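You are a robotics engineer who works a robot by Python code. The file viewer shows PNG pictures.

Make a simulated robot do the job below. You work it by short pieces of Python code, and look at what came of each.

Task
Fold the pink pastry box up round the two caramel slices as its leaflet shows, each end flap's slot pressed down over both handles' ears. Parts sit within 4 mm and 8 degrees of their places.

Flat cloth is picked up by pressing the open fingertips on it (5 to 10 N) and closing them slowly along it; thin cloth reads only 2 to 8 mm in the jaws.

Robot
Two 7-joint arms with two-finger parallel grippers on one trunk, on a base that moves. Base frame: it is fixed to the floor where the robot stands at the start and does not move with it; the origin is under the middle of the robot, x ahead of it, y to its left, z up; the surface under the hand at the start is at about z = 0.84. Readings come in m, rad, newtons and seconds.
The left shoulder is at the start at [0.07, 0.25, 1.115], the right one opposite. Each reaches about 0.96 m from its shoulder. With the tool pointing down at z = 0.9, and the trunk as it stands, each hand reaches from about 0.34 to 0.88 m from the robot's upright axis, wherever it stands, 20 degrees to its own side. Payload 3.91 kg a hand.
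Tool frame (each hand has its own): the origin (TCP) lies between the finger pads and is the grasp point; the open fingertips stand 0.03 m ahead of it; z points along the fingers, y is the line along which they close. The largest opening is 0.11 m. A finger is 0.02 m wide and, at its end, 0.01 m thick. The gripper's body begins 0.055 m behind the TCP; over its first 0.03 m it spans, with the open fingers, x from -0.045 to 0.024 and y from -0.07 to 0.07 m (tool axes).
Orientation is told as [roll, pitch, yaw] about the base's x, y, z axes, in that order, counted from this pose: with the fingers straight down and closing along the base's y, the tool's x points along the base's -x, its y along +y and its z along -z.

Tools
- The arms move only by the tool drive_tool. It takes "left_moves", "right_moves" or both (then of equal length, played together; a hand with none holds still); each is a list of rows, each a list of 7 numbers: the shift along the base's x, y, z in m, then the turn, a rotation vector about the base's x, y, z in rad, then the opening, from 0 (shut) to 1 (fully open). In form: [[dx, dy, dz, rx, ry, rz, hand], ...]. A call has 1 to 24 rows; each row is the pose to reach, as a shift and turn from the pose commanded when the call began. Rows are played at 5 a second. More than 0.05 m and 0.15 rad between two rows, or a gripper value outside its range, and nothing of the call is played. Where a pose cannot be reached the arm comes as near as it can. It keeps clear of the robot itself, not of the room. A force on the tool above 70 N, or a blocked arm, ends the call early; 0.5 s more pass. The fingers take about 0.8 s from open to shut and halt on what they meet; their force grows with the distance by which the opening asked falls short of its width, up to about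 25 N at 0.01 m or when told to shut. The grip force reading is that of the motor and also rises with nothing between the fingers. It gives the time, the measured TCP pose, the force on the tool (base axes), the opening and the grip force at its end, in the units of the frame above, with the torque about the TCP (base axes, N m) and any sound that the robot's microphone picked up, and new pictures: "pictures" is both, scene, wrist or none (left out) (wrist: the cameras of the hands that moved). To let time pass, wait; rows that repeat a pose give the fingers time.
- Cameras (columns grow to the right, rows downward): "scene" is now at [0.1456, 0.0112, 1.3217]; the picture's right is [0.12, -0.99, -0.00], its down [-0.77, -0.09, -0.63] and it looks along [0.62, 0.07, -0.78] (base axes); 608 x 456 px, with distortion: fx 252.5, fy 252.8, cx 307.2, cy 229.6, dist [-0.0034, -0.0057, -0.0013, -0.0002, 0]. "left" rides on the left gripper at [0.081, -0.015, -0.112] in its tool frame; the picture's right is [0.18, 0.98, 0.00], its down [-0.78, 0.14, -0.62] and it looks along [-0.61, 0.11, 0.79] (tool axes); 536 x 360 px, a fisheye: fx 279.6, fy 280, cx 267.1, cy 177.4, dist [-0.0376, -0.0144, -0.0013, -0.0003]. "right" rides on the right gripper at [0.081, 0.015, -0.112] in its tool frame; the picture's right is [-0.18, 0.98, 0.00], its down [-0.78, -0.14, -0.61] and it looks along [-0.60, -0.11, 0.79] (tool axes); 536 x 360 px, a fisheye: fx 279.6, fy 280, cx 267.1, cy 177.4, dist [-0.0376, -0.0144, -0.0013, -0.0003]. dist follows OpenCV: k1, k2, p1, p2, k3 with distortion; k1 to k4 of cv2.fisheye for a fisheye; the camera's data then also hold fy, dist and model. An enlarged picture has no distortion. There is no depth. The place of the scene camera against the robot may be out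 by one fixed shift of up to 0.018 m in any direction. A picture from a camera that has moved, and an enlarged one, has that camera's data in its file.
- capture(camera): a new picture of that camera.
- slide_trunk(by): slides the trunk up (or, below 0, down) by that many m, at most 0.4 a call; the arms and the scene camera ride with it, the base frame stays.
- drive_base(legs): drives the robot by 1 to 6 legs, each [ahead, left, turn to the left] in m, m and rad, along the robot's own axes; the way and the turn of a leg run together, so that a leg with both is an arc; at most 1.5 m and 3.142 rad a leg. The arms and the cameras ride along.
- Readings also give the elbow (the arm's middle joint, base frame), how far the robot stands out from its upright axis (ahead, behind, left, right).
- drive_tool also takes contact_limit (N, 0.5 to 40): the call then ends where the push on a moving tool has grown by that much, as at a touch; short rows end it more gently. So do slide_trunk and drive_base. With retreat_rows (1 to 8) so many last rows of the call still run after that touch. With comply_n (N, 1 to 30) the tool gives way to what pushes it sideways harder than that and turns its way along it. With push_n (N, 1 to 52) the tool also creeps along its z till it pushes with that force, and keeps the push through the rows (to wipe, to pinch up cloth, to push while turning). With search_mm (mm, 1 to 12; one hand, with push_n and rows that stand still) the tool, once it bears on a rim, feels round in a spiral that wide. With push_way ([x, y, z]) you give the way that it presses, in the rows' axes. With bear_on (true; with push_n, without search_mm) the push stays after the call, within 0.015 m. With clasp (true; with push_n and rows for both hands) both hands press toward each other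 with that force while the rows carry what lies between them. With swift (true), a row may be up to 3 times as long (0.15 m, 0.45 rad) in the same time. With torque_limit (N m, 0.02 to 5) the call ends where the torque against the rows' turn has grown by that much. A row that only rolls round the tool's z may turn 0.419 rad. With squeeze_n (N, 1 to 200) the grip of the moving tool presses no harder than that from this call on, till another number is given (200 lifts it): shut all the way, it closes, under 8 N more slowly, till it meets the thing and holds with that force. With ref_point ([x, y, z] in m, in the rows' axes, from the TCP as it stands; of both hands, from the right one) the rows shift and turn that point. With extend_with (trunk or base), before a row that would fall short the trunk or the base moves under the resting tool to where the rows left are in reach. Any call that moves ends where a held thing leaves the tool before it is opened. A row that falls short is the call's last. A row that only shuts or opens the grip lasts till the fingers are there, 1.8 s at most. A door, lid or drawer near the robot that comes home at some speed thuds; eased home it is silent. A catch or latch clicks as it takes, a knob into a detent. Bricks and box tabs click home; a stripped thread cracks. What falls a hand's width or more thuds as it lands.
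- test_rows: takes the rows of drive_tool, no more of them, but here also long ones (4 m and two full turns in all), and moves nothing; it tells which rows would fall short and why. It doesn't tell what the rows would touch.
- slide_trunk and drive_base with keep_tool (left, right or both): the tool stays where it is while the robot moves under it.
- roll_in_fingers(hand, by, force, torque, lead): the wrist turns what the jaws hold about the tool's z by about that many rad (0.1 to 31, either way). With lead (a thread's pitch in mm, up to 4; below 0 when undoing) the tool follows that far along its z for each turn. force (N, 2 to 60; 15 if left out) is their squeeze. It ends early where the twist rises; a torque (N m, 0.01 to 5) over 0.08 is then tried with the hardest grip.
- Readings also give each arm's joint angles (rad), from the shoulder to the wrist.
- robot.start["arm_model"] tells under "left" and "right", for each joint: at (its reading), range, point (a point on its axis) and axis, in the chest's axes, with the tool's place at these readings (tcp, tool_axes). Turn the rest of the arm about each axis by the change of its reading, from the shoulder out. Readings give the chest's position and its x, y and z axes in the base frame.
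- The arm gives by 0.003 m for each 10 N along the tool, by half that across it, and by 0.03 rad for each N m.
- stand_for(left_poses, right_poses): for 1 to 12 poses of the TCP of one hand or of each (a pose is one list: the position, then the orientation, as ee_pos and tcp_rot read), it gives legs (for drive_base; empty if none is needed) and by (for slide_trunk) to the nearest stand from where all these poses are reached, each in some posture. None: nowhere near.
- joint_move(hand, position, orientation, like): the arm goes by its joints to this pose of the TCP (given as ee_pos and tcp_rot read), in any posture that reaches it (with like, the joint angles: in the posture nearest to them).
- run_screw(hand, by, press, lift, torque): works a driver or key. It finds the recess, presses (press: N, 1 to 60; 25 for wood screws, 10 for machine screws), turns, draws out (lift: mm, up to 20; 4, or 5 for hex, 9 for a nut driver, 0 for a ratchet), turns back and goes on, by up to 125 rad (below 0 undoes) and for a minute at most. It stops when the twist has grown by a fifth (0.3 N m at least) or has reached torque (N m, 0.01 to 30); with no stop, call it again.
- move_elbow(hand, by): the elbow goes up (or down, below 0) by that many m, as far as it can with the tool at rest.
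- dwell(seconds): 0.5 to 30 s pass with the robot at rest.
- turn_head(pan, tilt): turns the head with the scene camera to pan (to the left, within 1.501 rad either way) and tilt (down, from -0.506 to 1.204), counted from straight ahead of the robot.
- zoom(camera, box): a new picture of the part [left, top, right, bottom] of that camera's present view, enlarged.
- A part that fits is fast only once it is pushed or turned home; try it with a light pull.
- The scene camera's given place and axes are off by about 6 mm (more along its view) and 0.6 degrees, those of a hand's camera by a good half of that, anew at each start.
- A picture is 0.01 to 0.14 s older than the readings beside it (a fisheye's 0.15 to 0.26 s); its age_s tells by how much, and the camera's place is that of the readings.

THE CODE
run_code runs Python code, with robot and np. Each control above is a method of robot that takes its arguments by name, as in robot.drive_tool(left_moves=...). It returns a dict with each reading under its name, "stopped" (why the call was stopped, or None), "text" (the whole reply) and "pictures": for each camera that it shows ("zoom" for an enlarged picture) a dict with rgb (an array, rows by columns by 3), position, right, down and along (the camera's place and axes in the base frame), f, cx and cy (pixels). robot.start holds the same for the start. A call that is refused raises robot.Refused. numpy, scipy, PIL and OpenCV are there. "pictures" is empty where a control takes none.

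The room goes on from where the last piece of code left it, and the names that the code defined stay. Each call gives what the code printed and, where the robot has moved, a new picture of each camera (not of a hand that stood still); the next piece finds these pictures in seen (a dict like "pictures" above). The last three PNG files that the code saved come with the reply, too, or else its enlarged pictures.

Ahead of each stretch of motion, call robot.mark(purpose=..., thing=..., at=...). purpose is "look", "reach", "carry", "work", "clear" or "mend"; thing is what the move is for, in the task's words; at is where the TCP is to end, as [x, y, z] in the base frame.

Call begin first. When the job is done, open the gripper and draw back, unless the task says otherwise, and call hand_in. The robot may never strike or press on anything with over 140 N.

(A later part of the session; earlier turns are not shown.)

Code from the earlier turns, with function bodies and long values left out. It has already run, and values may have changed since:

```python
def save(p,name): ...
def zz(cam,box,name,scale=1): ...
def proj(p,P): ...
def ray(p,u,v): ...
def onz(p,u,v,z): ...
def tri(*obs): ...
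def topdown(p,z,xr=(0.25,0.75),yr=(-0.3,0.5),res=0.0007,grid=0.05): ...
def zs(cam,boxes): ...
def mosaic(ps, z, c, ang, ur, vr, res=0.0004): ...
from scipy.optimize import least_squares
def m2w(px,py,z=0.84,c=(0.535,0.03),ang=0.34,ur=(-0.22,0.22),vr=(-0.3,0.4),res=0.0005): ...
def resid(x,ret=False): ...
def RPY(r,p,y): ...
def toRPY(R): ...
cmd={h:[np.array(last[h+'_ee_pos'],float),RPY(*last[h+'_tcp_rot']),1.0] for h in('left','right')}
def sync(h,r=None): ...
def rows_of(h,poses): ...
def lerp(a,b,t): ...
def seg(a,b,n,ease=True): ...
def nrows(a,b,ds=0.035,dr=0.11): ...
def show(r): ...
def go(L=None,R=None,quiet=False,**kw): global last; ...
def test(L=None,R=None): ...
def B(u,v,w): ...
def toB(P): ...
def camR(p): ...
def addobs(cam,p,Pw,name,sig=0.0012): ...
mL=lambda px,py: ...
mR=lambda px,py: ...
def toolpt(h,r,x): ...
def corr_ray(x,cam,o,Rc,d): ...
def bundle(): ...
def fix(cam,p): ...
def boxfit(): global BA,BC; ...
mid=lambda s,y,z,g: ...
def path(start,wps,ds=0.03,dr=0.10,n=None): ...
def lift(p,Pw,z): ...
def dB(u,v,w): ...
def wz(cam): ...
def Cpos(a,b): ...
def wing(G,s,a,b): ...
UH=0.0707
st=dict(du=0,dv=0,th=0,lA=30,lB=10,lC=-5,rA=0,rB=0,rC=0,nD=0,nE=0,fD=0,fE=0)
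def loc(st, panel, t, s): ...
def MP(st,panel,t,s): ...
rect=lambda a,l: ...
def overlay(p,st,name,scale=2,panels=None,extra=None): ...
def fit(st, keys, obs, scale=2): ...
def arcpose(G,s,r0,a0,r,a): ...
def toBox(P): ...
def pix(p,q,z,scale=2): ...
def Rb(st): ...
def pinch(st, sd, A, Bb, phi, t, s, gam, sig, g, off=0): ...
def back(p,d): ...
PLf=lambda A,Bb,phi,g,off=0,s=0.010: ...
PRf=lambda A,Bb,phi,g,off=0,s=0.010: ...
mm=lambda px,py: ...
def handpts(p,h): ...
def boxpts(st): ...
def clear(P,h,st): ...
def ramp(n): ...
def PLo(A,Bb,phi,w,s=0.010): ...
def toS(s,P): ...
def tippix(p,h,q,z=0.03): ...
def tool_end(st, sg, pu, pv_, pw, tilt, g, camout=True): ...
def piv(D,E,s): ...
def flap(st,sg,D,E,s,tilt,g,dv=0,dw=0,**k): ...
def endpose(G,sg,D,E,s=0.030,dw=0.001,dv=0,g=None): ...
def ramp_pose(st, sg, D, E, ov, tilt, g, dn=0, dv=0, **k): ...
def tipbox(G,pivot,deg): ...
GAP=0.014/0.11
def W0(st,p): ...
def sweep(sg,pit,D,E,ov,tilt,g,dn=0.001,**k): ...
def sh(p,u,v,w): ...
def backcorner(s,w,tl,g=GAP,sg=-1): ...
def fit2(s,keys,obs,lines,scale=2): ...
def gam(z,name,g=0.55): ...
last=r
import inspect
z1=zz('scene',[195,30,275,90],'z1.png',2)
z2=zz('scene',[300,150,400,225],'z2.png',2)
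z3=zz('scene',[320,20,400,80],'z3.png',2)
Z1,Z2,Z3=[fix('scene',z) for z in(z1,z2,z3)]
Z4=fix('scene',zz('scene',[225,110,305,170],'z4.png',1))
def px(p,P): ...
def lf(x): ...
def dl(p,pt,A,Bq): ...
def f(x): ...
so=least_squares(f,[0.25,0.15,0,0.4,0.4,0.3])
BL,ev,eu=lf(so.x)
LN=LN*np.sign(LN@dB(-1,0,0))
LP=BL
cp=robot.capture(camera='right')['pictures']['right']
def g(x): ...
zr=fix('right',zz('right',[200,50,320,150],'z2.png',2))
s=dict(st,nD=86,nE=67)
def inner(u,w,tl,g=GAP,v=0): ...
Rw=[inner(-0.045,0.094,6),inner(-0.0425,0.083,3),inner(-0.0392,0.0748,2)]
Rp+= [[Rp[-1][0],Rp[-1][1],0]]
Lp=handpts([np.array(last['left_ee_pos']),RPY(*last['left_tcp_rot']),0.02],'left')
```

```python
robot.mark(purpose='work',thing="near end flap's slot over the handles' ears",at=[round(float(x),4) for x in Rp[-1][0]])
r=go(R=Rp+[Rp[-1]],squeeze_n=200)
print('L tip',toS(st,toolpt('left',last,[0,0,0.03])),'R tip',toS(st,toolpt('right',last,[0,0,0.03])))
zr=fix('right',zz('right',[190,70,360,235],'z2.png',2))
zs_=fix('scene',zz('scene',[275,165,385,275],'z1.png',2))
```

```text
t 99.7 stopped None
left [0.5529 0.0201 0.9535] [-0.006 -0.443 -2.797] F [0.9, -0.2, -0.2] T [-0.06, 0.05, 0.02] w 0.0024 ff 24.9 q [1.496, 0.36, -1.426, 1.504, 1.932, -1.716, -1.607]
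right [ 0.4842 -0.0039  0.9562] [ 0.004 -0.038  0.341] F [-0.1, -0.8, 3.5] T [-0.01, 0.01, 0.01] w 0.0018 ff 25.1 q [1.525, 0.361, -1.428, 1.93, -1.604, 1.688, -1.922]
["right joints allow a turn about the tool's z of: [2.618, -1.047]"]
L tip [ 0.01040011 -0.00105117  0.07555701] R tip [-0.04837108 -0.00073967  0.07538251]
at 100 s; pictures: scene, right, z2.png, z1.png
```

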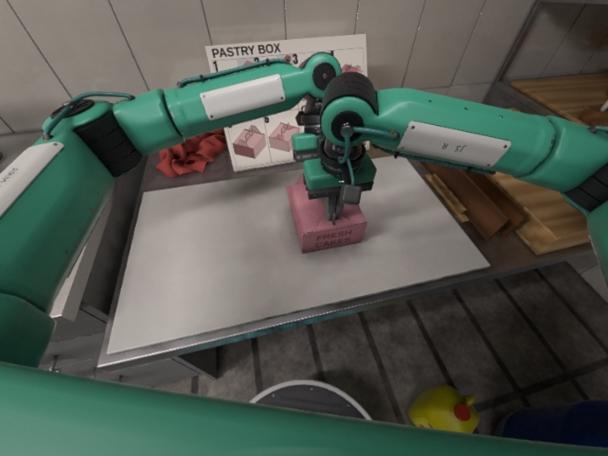

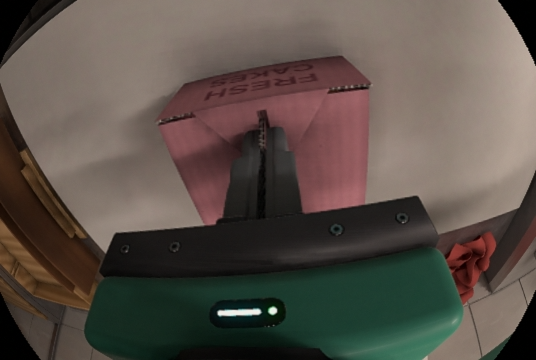

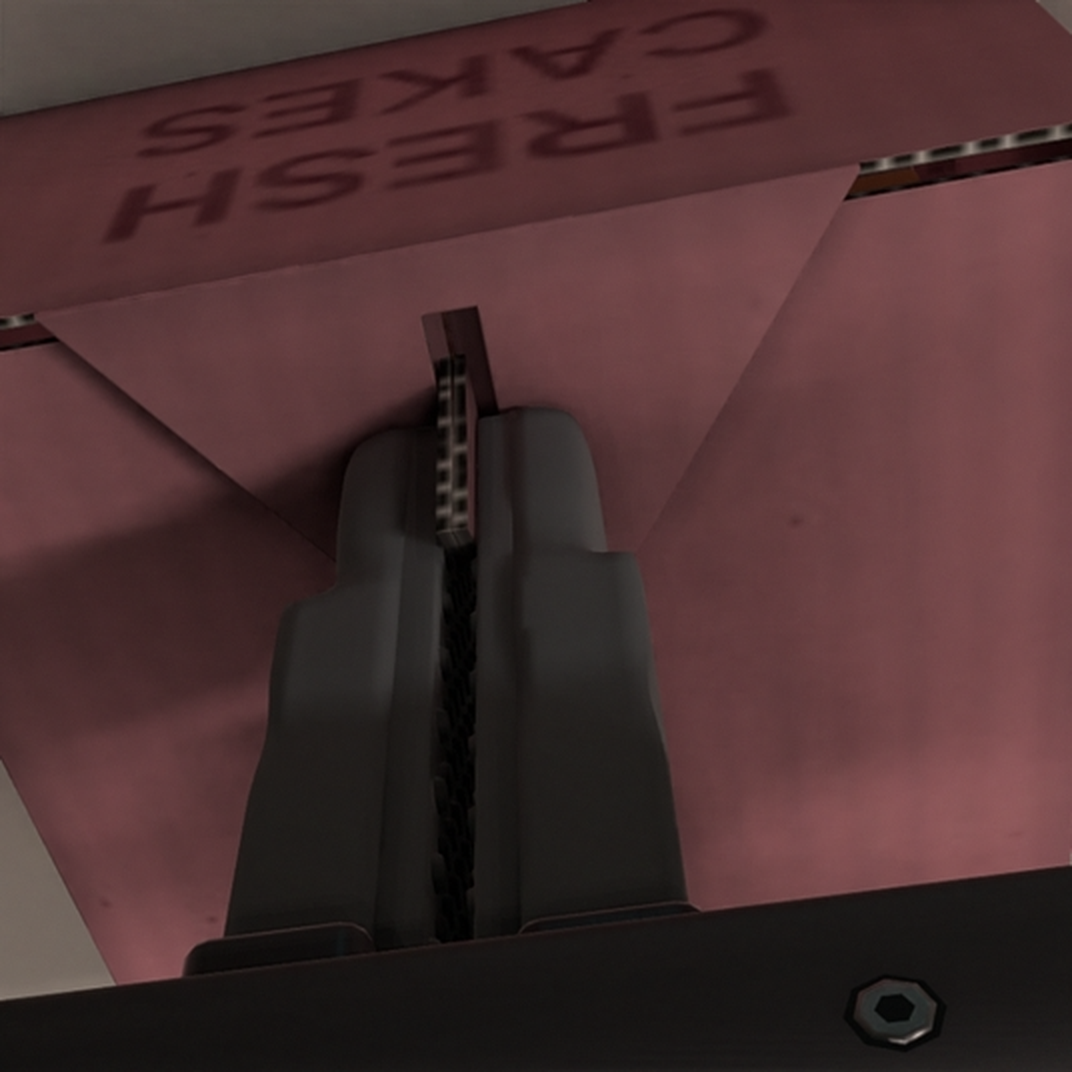

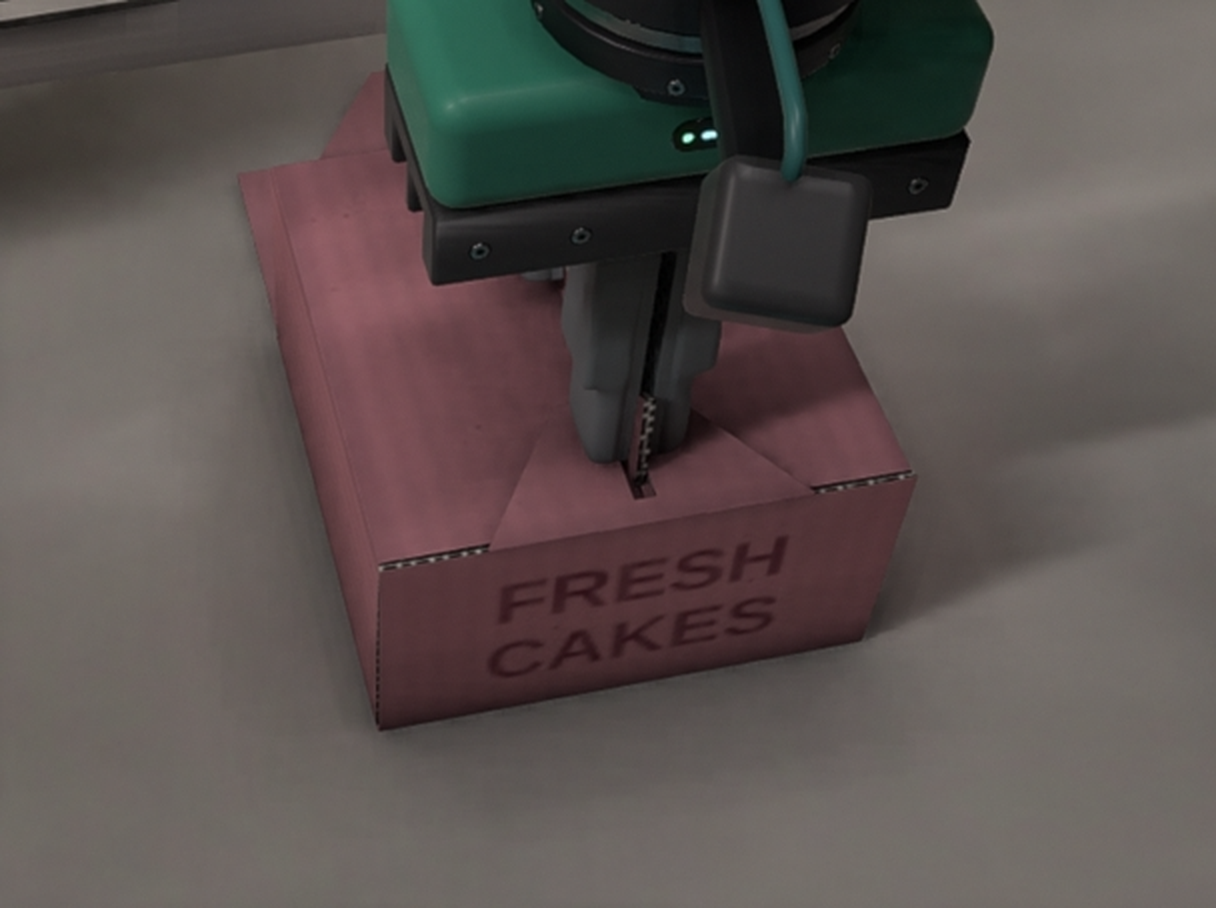

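```python
st_old=dict(st);PULL=0.038
st=dict(st_old,du=st_old['du']-PULL,nD=90,nE=90)
G0=[cmd['right'][0].copy(),cmd['right'][1].copy(),0]
G1=sh(G0,-PULL,0,0);PV=W0(st,[-UH,0,0])
n=13
ra=ramp(10);rb=np.r_[0,0,0,ramp(8)]
Rp=[G0,G0]
for i in range(n-1):
    a=ra[min(i,9)];b=rb[min(i,10)]
    Rp.append(tipbox(sh(G0,-PULL*a,0,0),PV+dB(PULL*(1-a),0,0),-5.5*b))
L0=[cmd['left'][0].copy(),cmd['left'][1].copy(),GAP]
Lw=[tool_end(st_old,1,0.03,0,0.103,23,GAP),tool_end(st_old,1,0.09,0,0.098,18,GAP),tool_end(st_old,1,0.143,0,0.062,14,GAP),tool_end(st,1,0.194,0,0.028,14,GAP),tool_end(st,1,0.194,0,0.0075,14,GAP)]
Lp=[L0]+path(L0,Lw,n=n+1)
Rp+= [Rp[-1]]*(len(Lp)-len(Rp))
def leafgap(p,h='left'):
    P=np.r_[handpts(p,h)[:-8],[p[0]+p[1]@np.array([x,y,z]) for x,z in((0.092,-0.103),(0.107,-0.125)) for y in(-0.03,0)]]
    return round(float(np.min((P-LP)@LN)),3)
def gap2(a,b): return round(float(np.min(np.linalg.norm(handpts(a,'left')[:,None]-handpts(b,'right')[None],axis=2))),3)
print([leafgap(p) for p in Lp]);print([gap2(a,b) for a,b in zip(Lp,Rp)])
print([tuple(np.round(toS(st,p[0]+p[1]@[-0.01,0,0.03])[[0,2]],3)) for p in Lp])
_=test(L=Lp,R=Rp)
```

```text
[0.162, 0.162, 0.161, 0.156, 0.146, 0.134, 0.121, 0.108, 0.093, 0.077, 0.062, 0.048, 0.038, 0.031, 0.026]
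[0.015, 0.026, 0.035, 0.046, 0.064, 0.086, 0.11, 0.131, 0.152, 0.171, 0.187, 0.2, 0.208, 0.211, 0.215]
[(np.float64(0.039), np.float64(0.078)), (np.float64(0.046), np.float64(0.088)), (np.float64(0.055), np.float64(0.098)), (np.float64(0.067), np.float64(0.103)), (np.float64(0.083), np.float64(0.102)), (np.float64(0.102), np.float64(0.101)), (np.float64(0.121), np.float64(0.099)), (np.float64(0.139), np.float64(0.095)), (np.float64(0.157), np.float64(0.085)), (np.float64(0.172), np.float64(0.073)), (np.float64(0.182), np.float64(0.06)), (np.float64(0.19), np.float64(0.045)), (np.float64(0.194), np.float64(0.031)), (np.float64(0.194), np.float64(0.018)), (np.float64(0.194), np.float64(0.008))]
every row is in reach
at 100 s; pictures: scene
```

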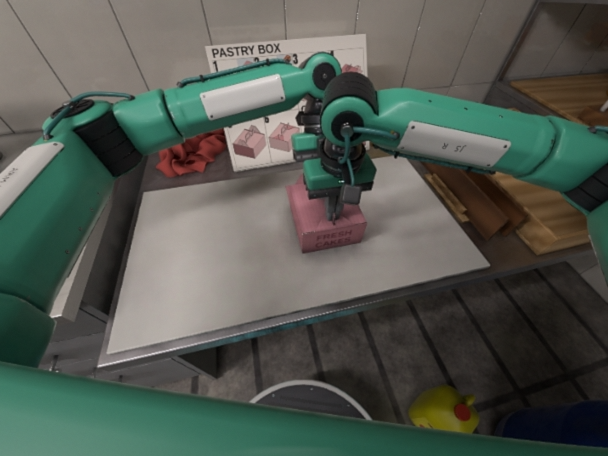

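```python
robot.mark(purpose='reach',thing='far end flap of the pastry box',at=[round(float(x),4) for x in Lp[-1][0]])
r=go(L=Lp,R=Rp)
print('L corner',toS(st,toolpt('left',last,[-0.01,0,0.03])),'R tip',toS(st,toolpt('right',last,[0,0,0.03])))
zl=fix('left',zz('left',[130,0,410,228],'z2.png',2))
zr=fix('right',zz('right',[190,70,360,235],'z3.png',2))
zs_=fix('scene',zz('scene',[275,165,385,275],'z1.png',2))
s=dict(st,pit=-5.5,pu=-UH)
overlay(zl,s,'z2.png',panels=['fD','fE','F','lA','rA','lB','rB'])
overlay(zs_,s,'z1.png',panels=['nD','nE','lA','lB','rB','fD','fE'])
```

```text
t 103.4 stopped None
left [0.6938 0.0689 0.8873] [-0.007 -0.251 -2.799] F [-0.1, -0.5, 0.0] T [0.0, 0.01, -0.03] w 0.0138 ff 0.0 q [1.484, 0.262, -1.504, 1.058, 1.696, -1.674, -1.993]
right [ 0.4383 -0.021   0.9576] [ 0.003 -0.131  0.338] F [1.7, 0.5, 3.4] T [-0.04, 0.05, 0.04] w 0.0018 ff 25.4 q [1.531, 0.421, -1.421, 2.135, -1.663, 1.674, -1.782]
["left joints allow a turn about the tool's z of: [0.873, -5.061]", "right joints allow a turn about the tool's z of: [4.712, -1.222]"]
L corner [ 0.19322347 -0.00135828  0.00988512] R tip [-0.05657359 -0.00087524  0.0770178 ]
at 103 s; pictures: scene, right, left, z3.png, z2.png, z1.png
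```

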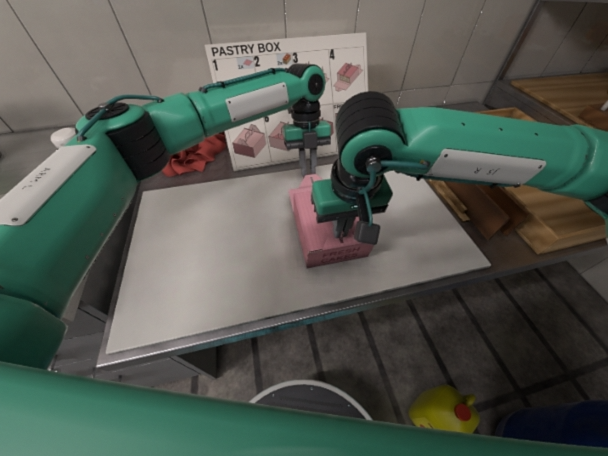

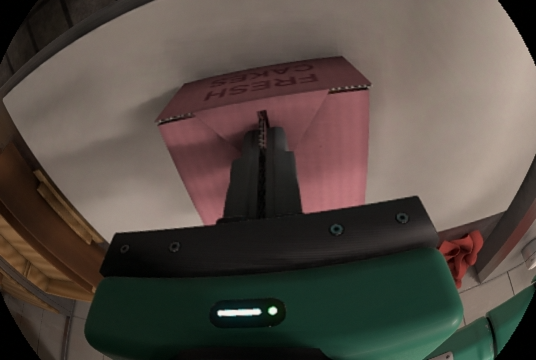

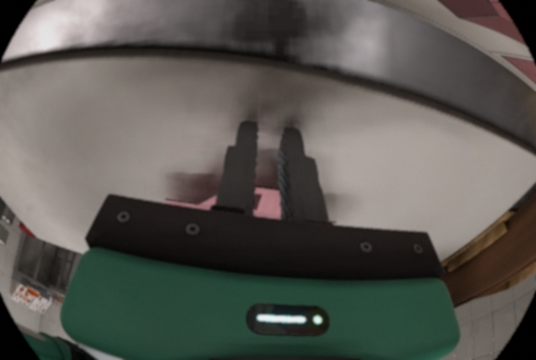

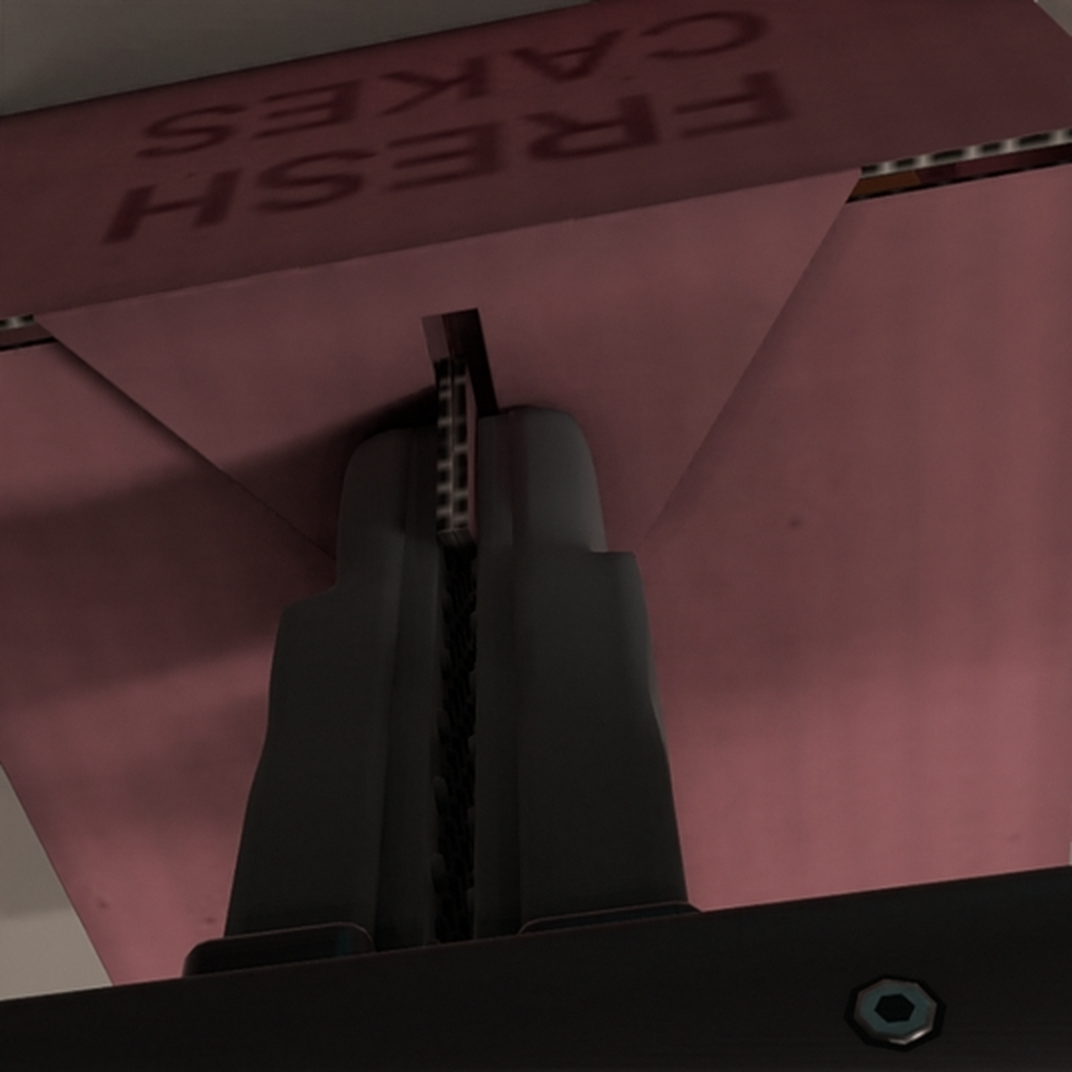

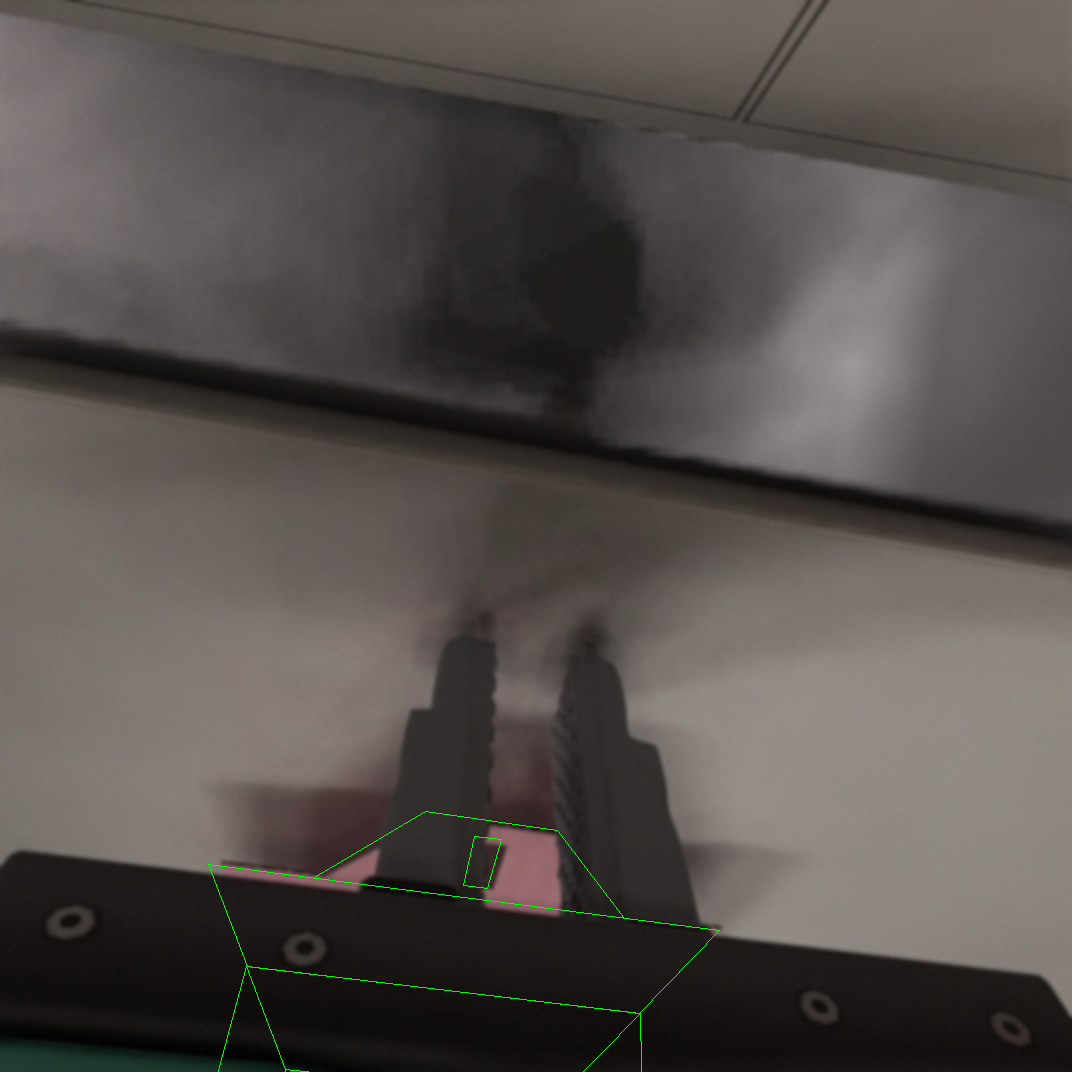

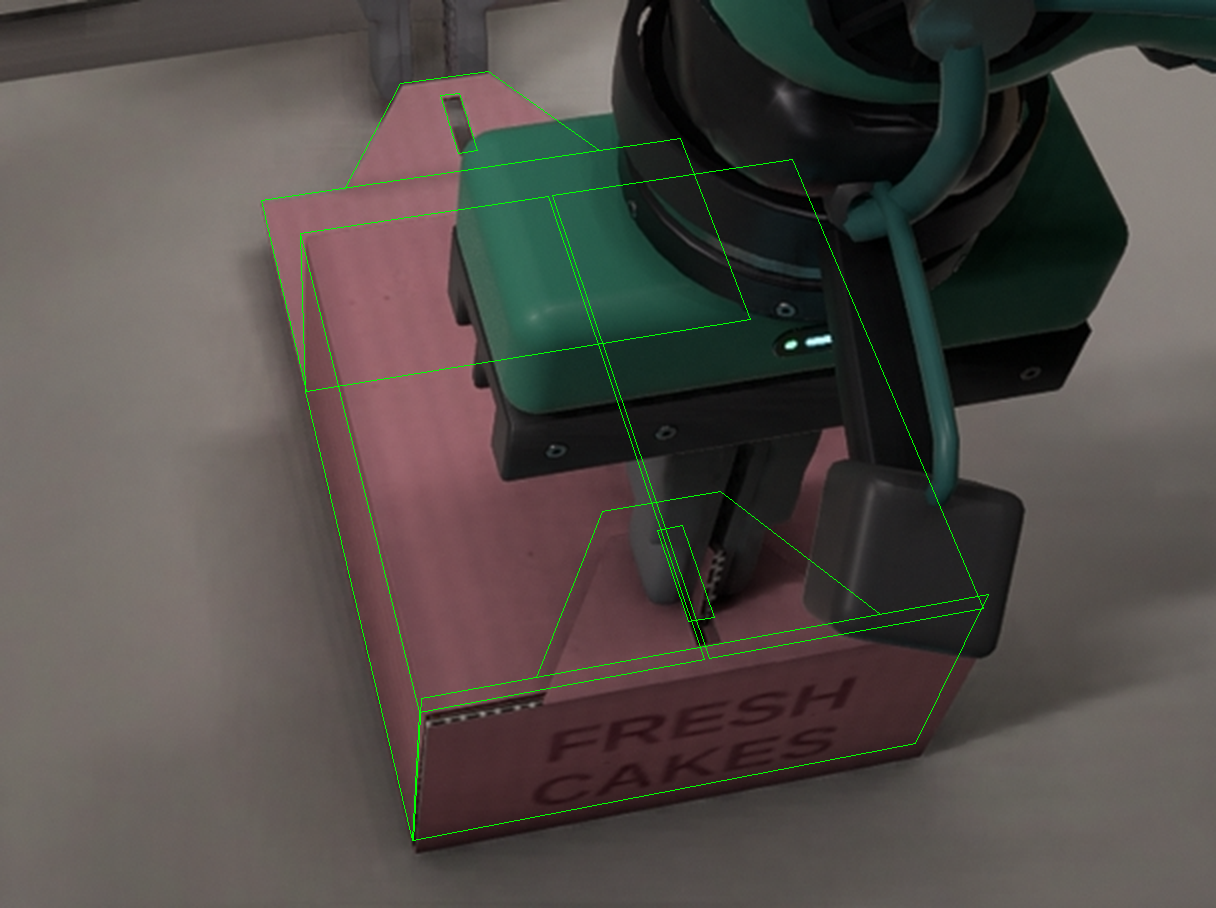

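```python
def sweep(sg,pit,D,E,ov,tilt,g,dn=0.0005,**k):
    e='n' if sg<0 else 'f'
    s=dict(st,pit=pit,pu=-sg*UH);s[e+'D']=D;s[e+'E']=E
    T=toS(st,MP(s,e+'E',0,0.0395));t=np.radians(tilt)
    return tool_end(st,sg,T[0]-sg*(ov*np.sin(t)+dn*np.cos(t)),0,T[2]-ov*np.cos(t)+dn*np.sin(t),tilt,g,**k)
seq=[(5.5,-1,3,-.007),(5.5,-1,3,-.0015),(5.5,0,5,.0004),(5.5,3,8,.0005),(5.3,8,10,.0005),(4.6,15,11,.0005),(3.5,23,12,.0005),(2.3,31,12,.0005),(1.2,38,12,.0005),(0.4,45,11,.0005)]
Lp=[sweep(1,-p,D,E,0.0175,14,GAP,dn) for p,D,E,dn in seq];Rp=[tipbox(G1,PV,-p) for p,*_ in seq]
Lp+=[sweep(1,0,D,E,ov,14.5,GAP) for D,E,ov in((52,10,.017),(59,9,.016),(66,9,.0155))]
Lp+=[flap(st,1,D,E,0.024,15,GAP) for D,E in((73,8),(80,8),(85,8),(88,10),(89,14))]
Lp=[sh(p,0,0.0005,0) for p in Lp]
Rp+=[G1]*(len(Lp)-len(Rp))
print([tuple(float(x) for x in np.round(toS(st,p[0]+p[1]@[-0.01,0,0.03])[[0,2]],4)) for p in Lp])
print(min(leafgap(p) for p in Lp),min(gap2(a,b) for a,b in zip(Lp,Rp)))
t_=test(L=Lp,R=Rp)
if 'every row is in reach' in t_['text']:
    robot.mark(purpose='work',thing='far end flap of the pastry box',at=[round(float(x),4) for x in Lp[-1][0]])
    r=go(L=Lp,R=Rp)
    print('L corner',toS(st,toolpt('left',last,[-0.01,0,0.03])),'R tip',toS(st,toolpt('right',last,[0,0,0.03])))
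    zl=fix('left',zz('left',[190,40,360,205],'z2.png',2))
    zs_=fix('scene',zz('scene',[275,165,385,275],'z1.png',2))
```

```text
[(0.1848, 0.0058), (0.1795, 0.0071), (0.1772, 0.0109), (0.1757, 0.0187), (0.173, 0.0287), (0.1686, 0.0392), (0.1622, 0.0491), (0.1549, 0.0571), (0.1475, 0.0632), (0.1393, 0.0692), (0.1296, 0.0763), (0.1188, 0.0841), (0.1064, 0.0902), (0.0959, 0.0938), (0.0843, 0.0962), (0.0758, 0.097), (0.0699, 0.097), (0.0666, 0.0967)]
0.033 0.066
every row is in reach
t 107.4 stopped None
left [0.5736 0.0278 0.9756] [-1.00e-03 -2.63e-01 -2.80e+00] F [0.6, 1.1, 0.5] T [0.0, -0.01, 0.02] w 0.0138 ff 0.1 q [1.566, 0.363, -1.44, 1.524, 1.822, -1.712, -1.604]
right [ 0.4493 -0.0157  0.9568] [ 0.006 -0.045  0.341] F [-0.5, -0.6, 1.9] T [0.1, -0.21, -0.05] w 0.0018 ff 25.0 q [1.52, 0.4, -1.421, 2.054, -1.599, 1.689, -1.834]
["left joints allow a turn about the tool's z of: [1.396, -5.061]", "right joints allow a turn about the tool's z of: [4.887, -1.047]"]
L corner [ 0.06588119 -0.00012553  0.09839198] R tip [-0.04700474  0.00054782  0.07599153]
at 107 s; pictures: scene, right, left, z2.png, z1.png
```

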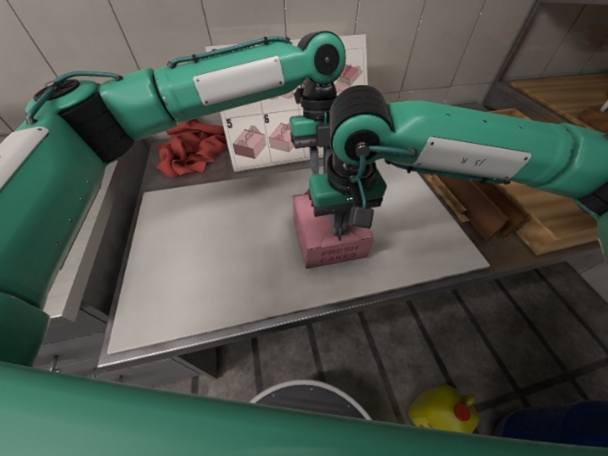

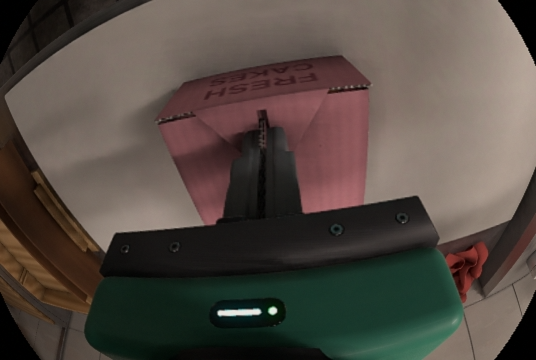

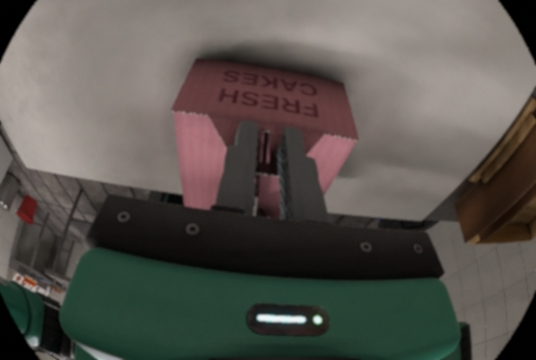

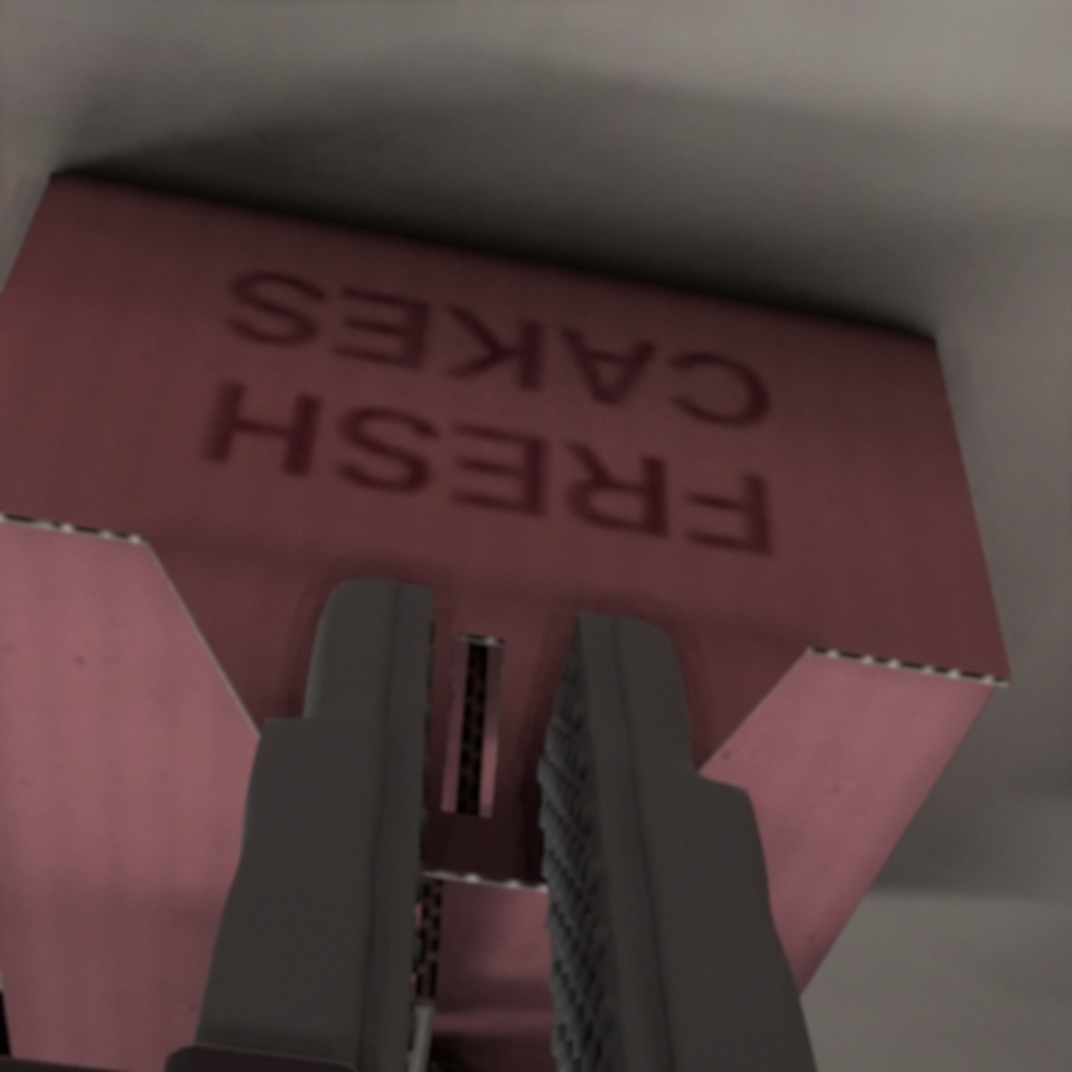

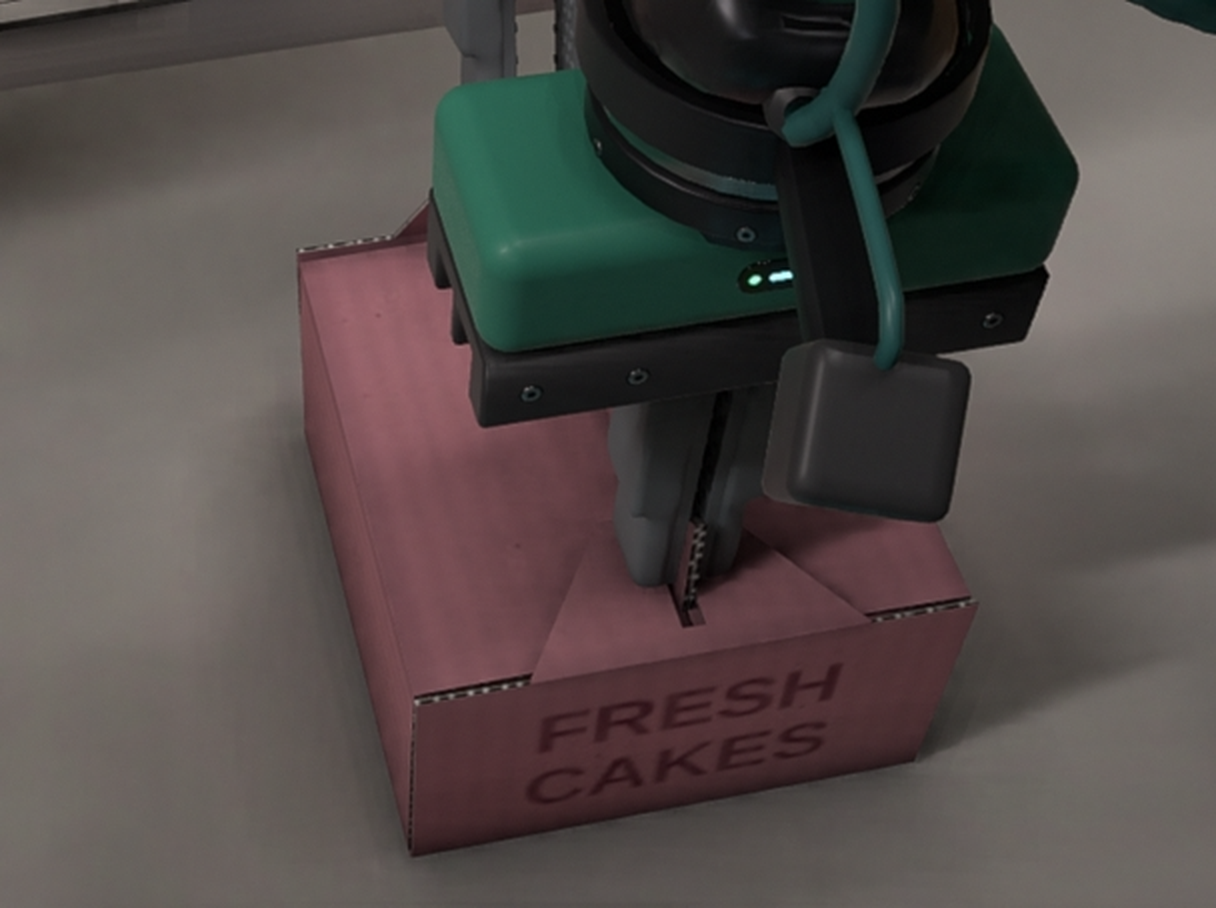

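```python
zq=fix('left',zz('left',[236,128,300,212],'z3.png',2))
s=dict(st,fD=89,fE=14,pit=0)
fit2(s,['du','dv','th','fD'],[(zl,(52,173),'fD',-0.066,0),(zl,(936,340),'fD',0.066,0),(zl,(1009,684),'fD',0.066,0.0733),(zl,(810,650),'fE',0.04,0),(zl,(146,543),'fE',-0.04,0)],[])
fit2(s,['fE'],[(zl,(443,811),'fE',-0.0027,0.0315),(zl,(492,817),'fE',0.0027,0.0315),(zl,(459,635),'fE',-0.0027,0.007),(zl,(503,640),'fE',0.0027,0.007)],[])
overlay(zq,s,'a.png',panels=['fE','lC','rC'])
print(zq['rgb'].shape)
```

```text
{'du': 0.1023, 'dv': -0.0159, 'th': -181.3, 'fD': 89.8} [-2  0 -1  0  6  2  1  2 -4  0]
{'fE': -3.4} [ 0 -2  1  0 -1  4  1  7]
(536, 536, 3)
at 107 s; pictures: z3.png, a.png
```

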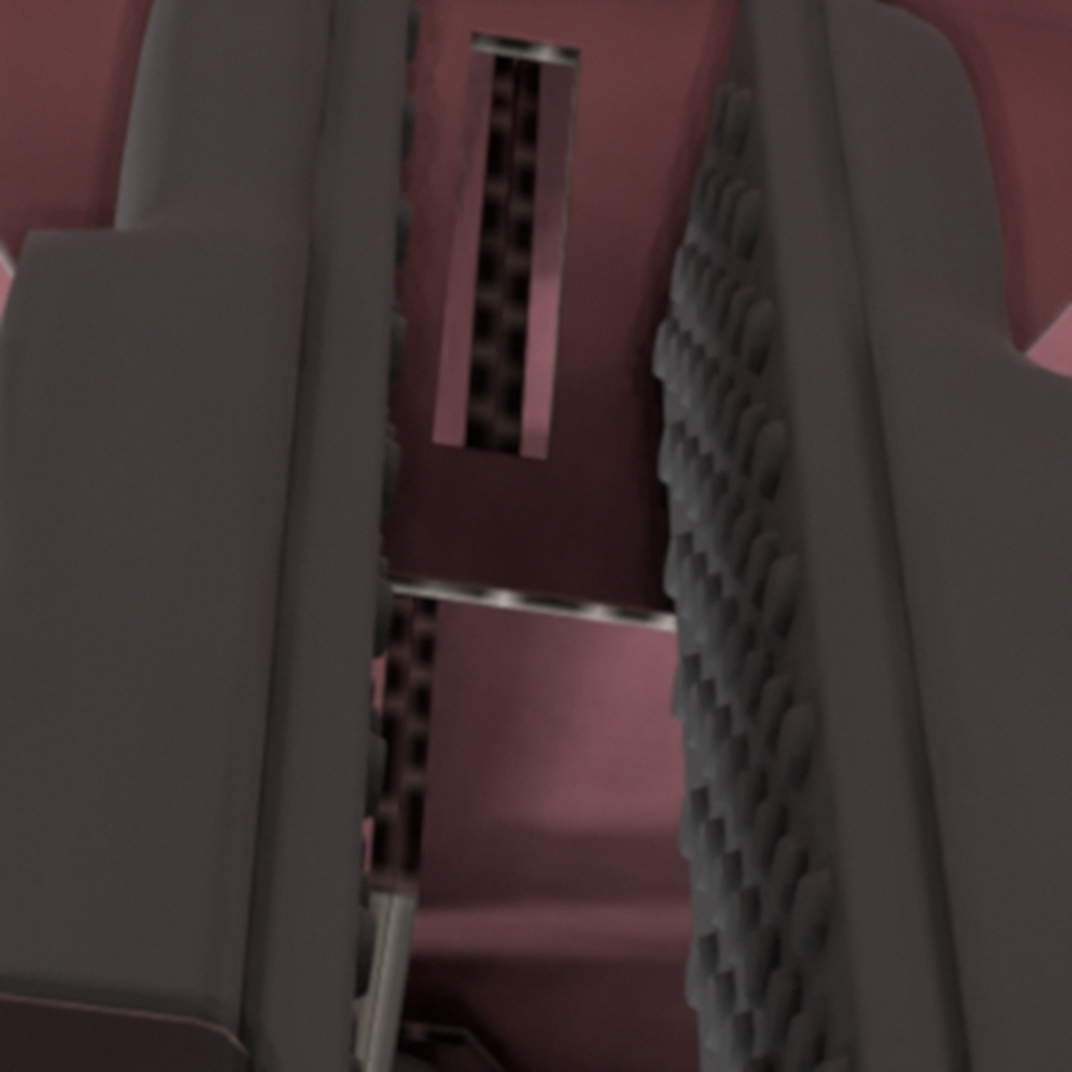

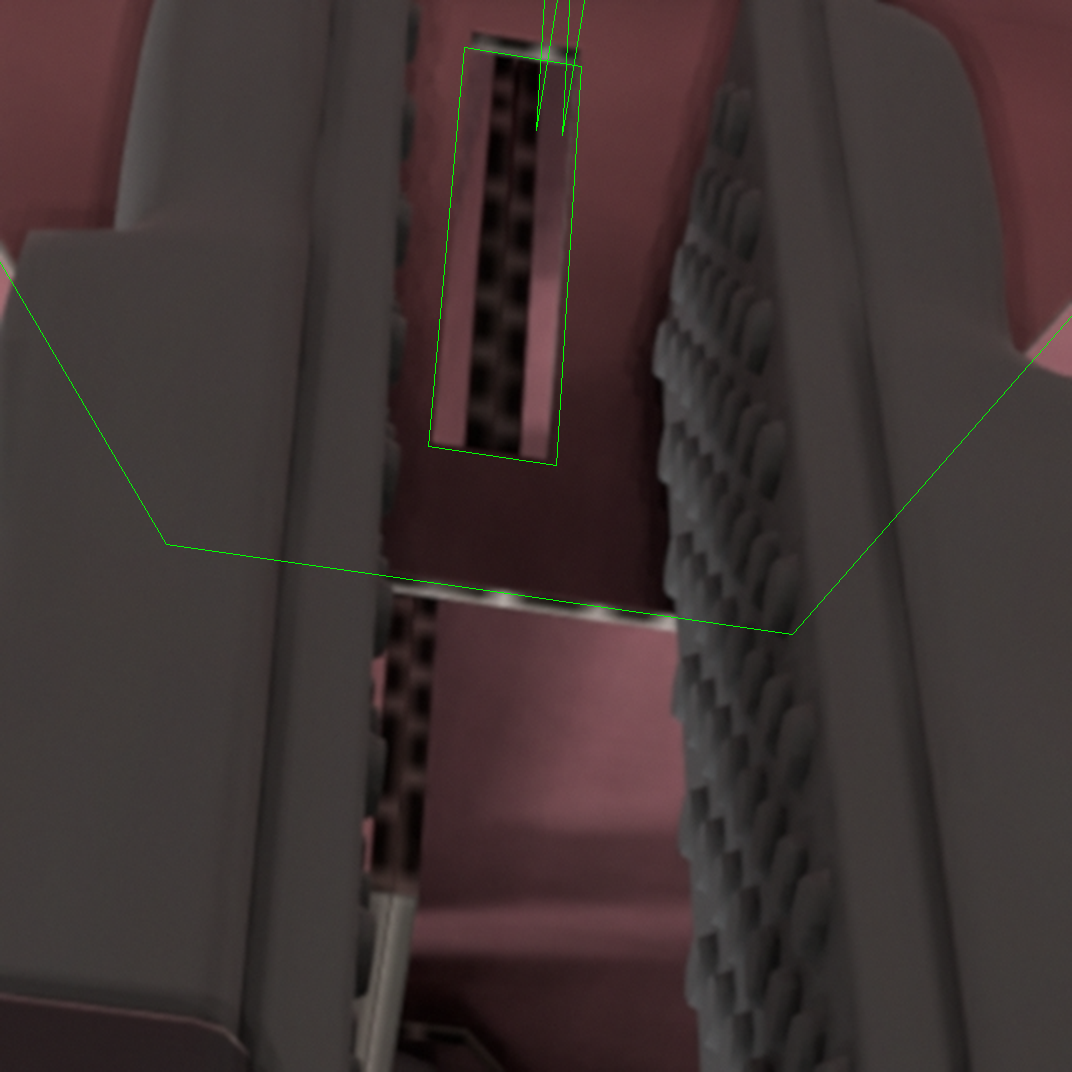

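```python
s=dict(st,fD=89,fE=14,pit=0)
fit2(s,['du','dv','th','fD'],[(zl,(52,173),'fD',0.066,0),(zl,(936,340),'fD',-0.066,0),(zl,(1009,684),'fD',-0.066,0.0733),(zl,(810,650),'fE',-0.04,0),(zl,(146,543),'fE',0.04,0)],[])
fit2(s,['fE'],[(zq,(432,443),'fE',0.0027,0.0315),(zq,(547,459),'fE',-0.0027,0.0315),(zq,(472,34),'fE',0.0027,0.007),(zq,(579,49),'fE',-0.0027,0.007)],[])
def onu(p,pt,u):
    o,d=ray(p,pt[0]/2-0.5,pt[1]/2-0.5);a=toS(s,o);b=toS(s,o+d)-a;return a+b*(u-a[0])/b[0]
for pt,u in(((489.5,451),toS(s,MP(s,'fE',0,0.0315))[0]),((525.5,41.5),toS(s,MP(s,'fE',0,0.007))[0]),((492,450),0.06),((517,65),0.06),((415,600),0.028),((395,890),0.028)):
    print(pt,np.round(onu(zq,pt,u),4))
print(s)
```

```text
{'du': -0.0391, 'dv': -0.0126, 'th': -1.3, 'fD': 90.2} [-2  0 -1  0  6  2  1  2 -4  0]
{'fE': 3.5} [ 4 -3  3 -2 -2 14 -3 16]
(489.5, 451) [0.0684 0.0002 0.1049]
(525.5, 41.5) [ 0.07   -0.0001  0.0792]
(492, 450) [ 0.06   -0.001   0.0977]
(517, 65) [ 0.06   -0.001   0.0703]
(415, 600) [ 0.028  -0.0009  0.0828]
(395, 890) [ 0.028  -0.0011  0.1032]
{'du': -0.03907297223576564, 'dv': -0.012638256873105696, 'th': -1.3203013094960445, 'lA': 90, 'lB': 90, 'lC': -90, 'rA': 90, 'rB': 90, 'rC': -90, 'nD': 90, 'nE': 90, 'fD': 90.18995572033806, 'fE': 3.4703600046312624, 'pit': 0}
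at 107 s; pictures: none, as the robot has not moved
```

```python
st=dict(st,du=-0.0391,dv=-0.0126,th=-1.3,fD=90,fE=90)
c0=toS(st,cmd['left'][0]+cmd['left'][1]@[-0.01,0,0.03]);print('cmd corner',c0)
Lp=[]
for E,ss,tl in((18,.025,14.5),(28,.026,13.5),(39,.027,12),(50,.028,10),(61,.029,8),(71,.030,6),(80,.031,4.5),(87,.0315,3.5)):
    Lp.append(flap(st,1,90,E,ss,tl,GAP))
Lp=[sh(p,-0.0012,-0.0005,0) for p in Lp]
Lp+=[tool_end(st,1,0.038,-0.0005,0.0725,3,GAP)]*3
G2=sh(G1,0,0.001,0);Rp=[G2]*len(Lp)
print([tuple(float(x) for x in np.round(toS(st,p[0]+p[1]@[-0.01,0,0.03])[[0,2]],4)) for p in Lp])
print(min(gap2(a,b) for a,b in zip(Lp,Rp)))
t_=test(L=Lp,R=Rp)
if 'every row is in reach' in t_['text']:
    robot.mark(purpose='work',thing="far end flap's slot over the handles' ears",at=[round(float(x),4) for x in Lp[-1][0]])
    r=go(L=Lp,R=Rp,contact_limit=7)
    print(r['text'])
    print('L corner',toS(st,toolpt('left',last,[-0.01,0,0.03])),'R tip',toS(st,toolpt('right',last,[0,0,0.03])))
    zl=fix('left',zz('left',[190,40,360,205],'z2.png',2))
    zr=fix('right',zz('right',[190,70,360,235],'z3.png',2))
    zs_=fix('scene',zz('scene',[275,165,385,275],'z1.png',2))
```

```text
cmd corner [ 0.06869977 -0.00016159  0.09667372]
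[(0.0618, 0.0971), (0.0573, 0.0963), (0.0525, 0.0943), (0.0481, 0.0913), (0.0441, 0.0874), (0.0411, 0.0831), (0.039, 0.0787), (0.038, 0.0749), (0.038, 0.0725), (0.038, 0.0725), (0.038, 0.0725)]
0.012
every row is in reach
t 109.9 stopped None
left [0.5398 0.0161 0.9561] [-1.000e-03 -5.700e-02 -2.799e+00] F [-0.9, -0.8, 3.4] T [0.01, -0.01, 0.01] w 0.0135 ff 0.0 q [1.58, 0.37, -1.494, 1.733, 1.644, -1.642, -1.433]
right [ 0.4494 -0.0156  0.9567] [ 0.006 -0.045  0.341] F [-0.3, -0.2, 2.0] T [0.02, -0.18, 0.0] w 0.0018 ff 24.7 q [1.52, 0.4, -1.422, 2.053, -1.599, 1.689, -1.836]
["left joints allow a turn about the tool's z of: [1.571, -2.443]", "right joints allow a turn about the tool's z of: [2.443, -1.047]"]
time: 109.9
left_ee_pos: [0.5398, 0.0161, 0.9561]
left_tcp_rot: [-0.001, -0.057, -2.799]
left_contact_force: [-0.9, -0.8, 3.4]
left_mean force: [-0.81, 0.64, 3.81]
left_wrist_torque: [0.01, -0.01, 0.01]
left_grip_width: 0.0135
left_finger_force: 0.0
left_joint angles: [1.58, 0.37, -1.494, 1.733, 1.644, -1.642, -1.433]
left_elbow: [0.4492, 0.3769, 1.1222]
right_ee_pos: [0.4494, -0.0156, 0.9567]
right_tcp_rot: [0.006, -0.045, 0.341]
right_contact_force: [-0.3, -0.2, 2.0]
right_mean force: [0.07, -0.42, 1.57]
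right_wrist_torque: [0.02, -0.18, 0.0]
right_grip_width: 0.0018
right_finger_force: 24.7
right_joint angles: [1.52, 0.4, -1.422, 2.053, -1.599, 1.689, -1.836]
right_elbow: [0.4464, -0.3876, 1.096]
left joints allow a turn about the tool's z of: [1.571, -2.443]
right joints allow a turn about the tool's z of: [2.443, -1.047]
trunk travel left (down, up): [-0.548, 0.392]
robot x, y, heading: [-0.002, -0.0003, -0.002]
stands out: [0.644, 0.29, 0.441, 0.455]
chest position: [0.0031, 0.0011, 1.1142]
chest axes: [[1.0, 0.0, -0.0037], [0.0, 1.0, 0.0], [0.0037, 0.0, 1.0]]
head pan, tilt: [0.119, 0.887]
L corner [ 0.0379983  -0.00066826  0.07587904] R tip [-0.04475715 -0.00054796  0.07589153]
at 110 s; pictures: scene, left, z2.png, z3.png, z1.png
```

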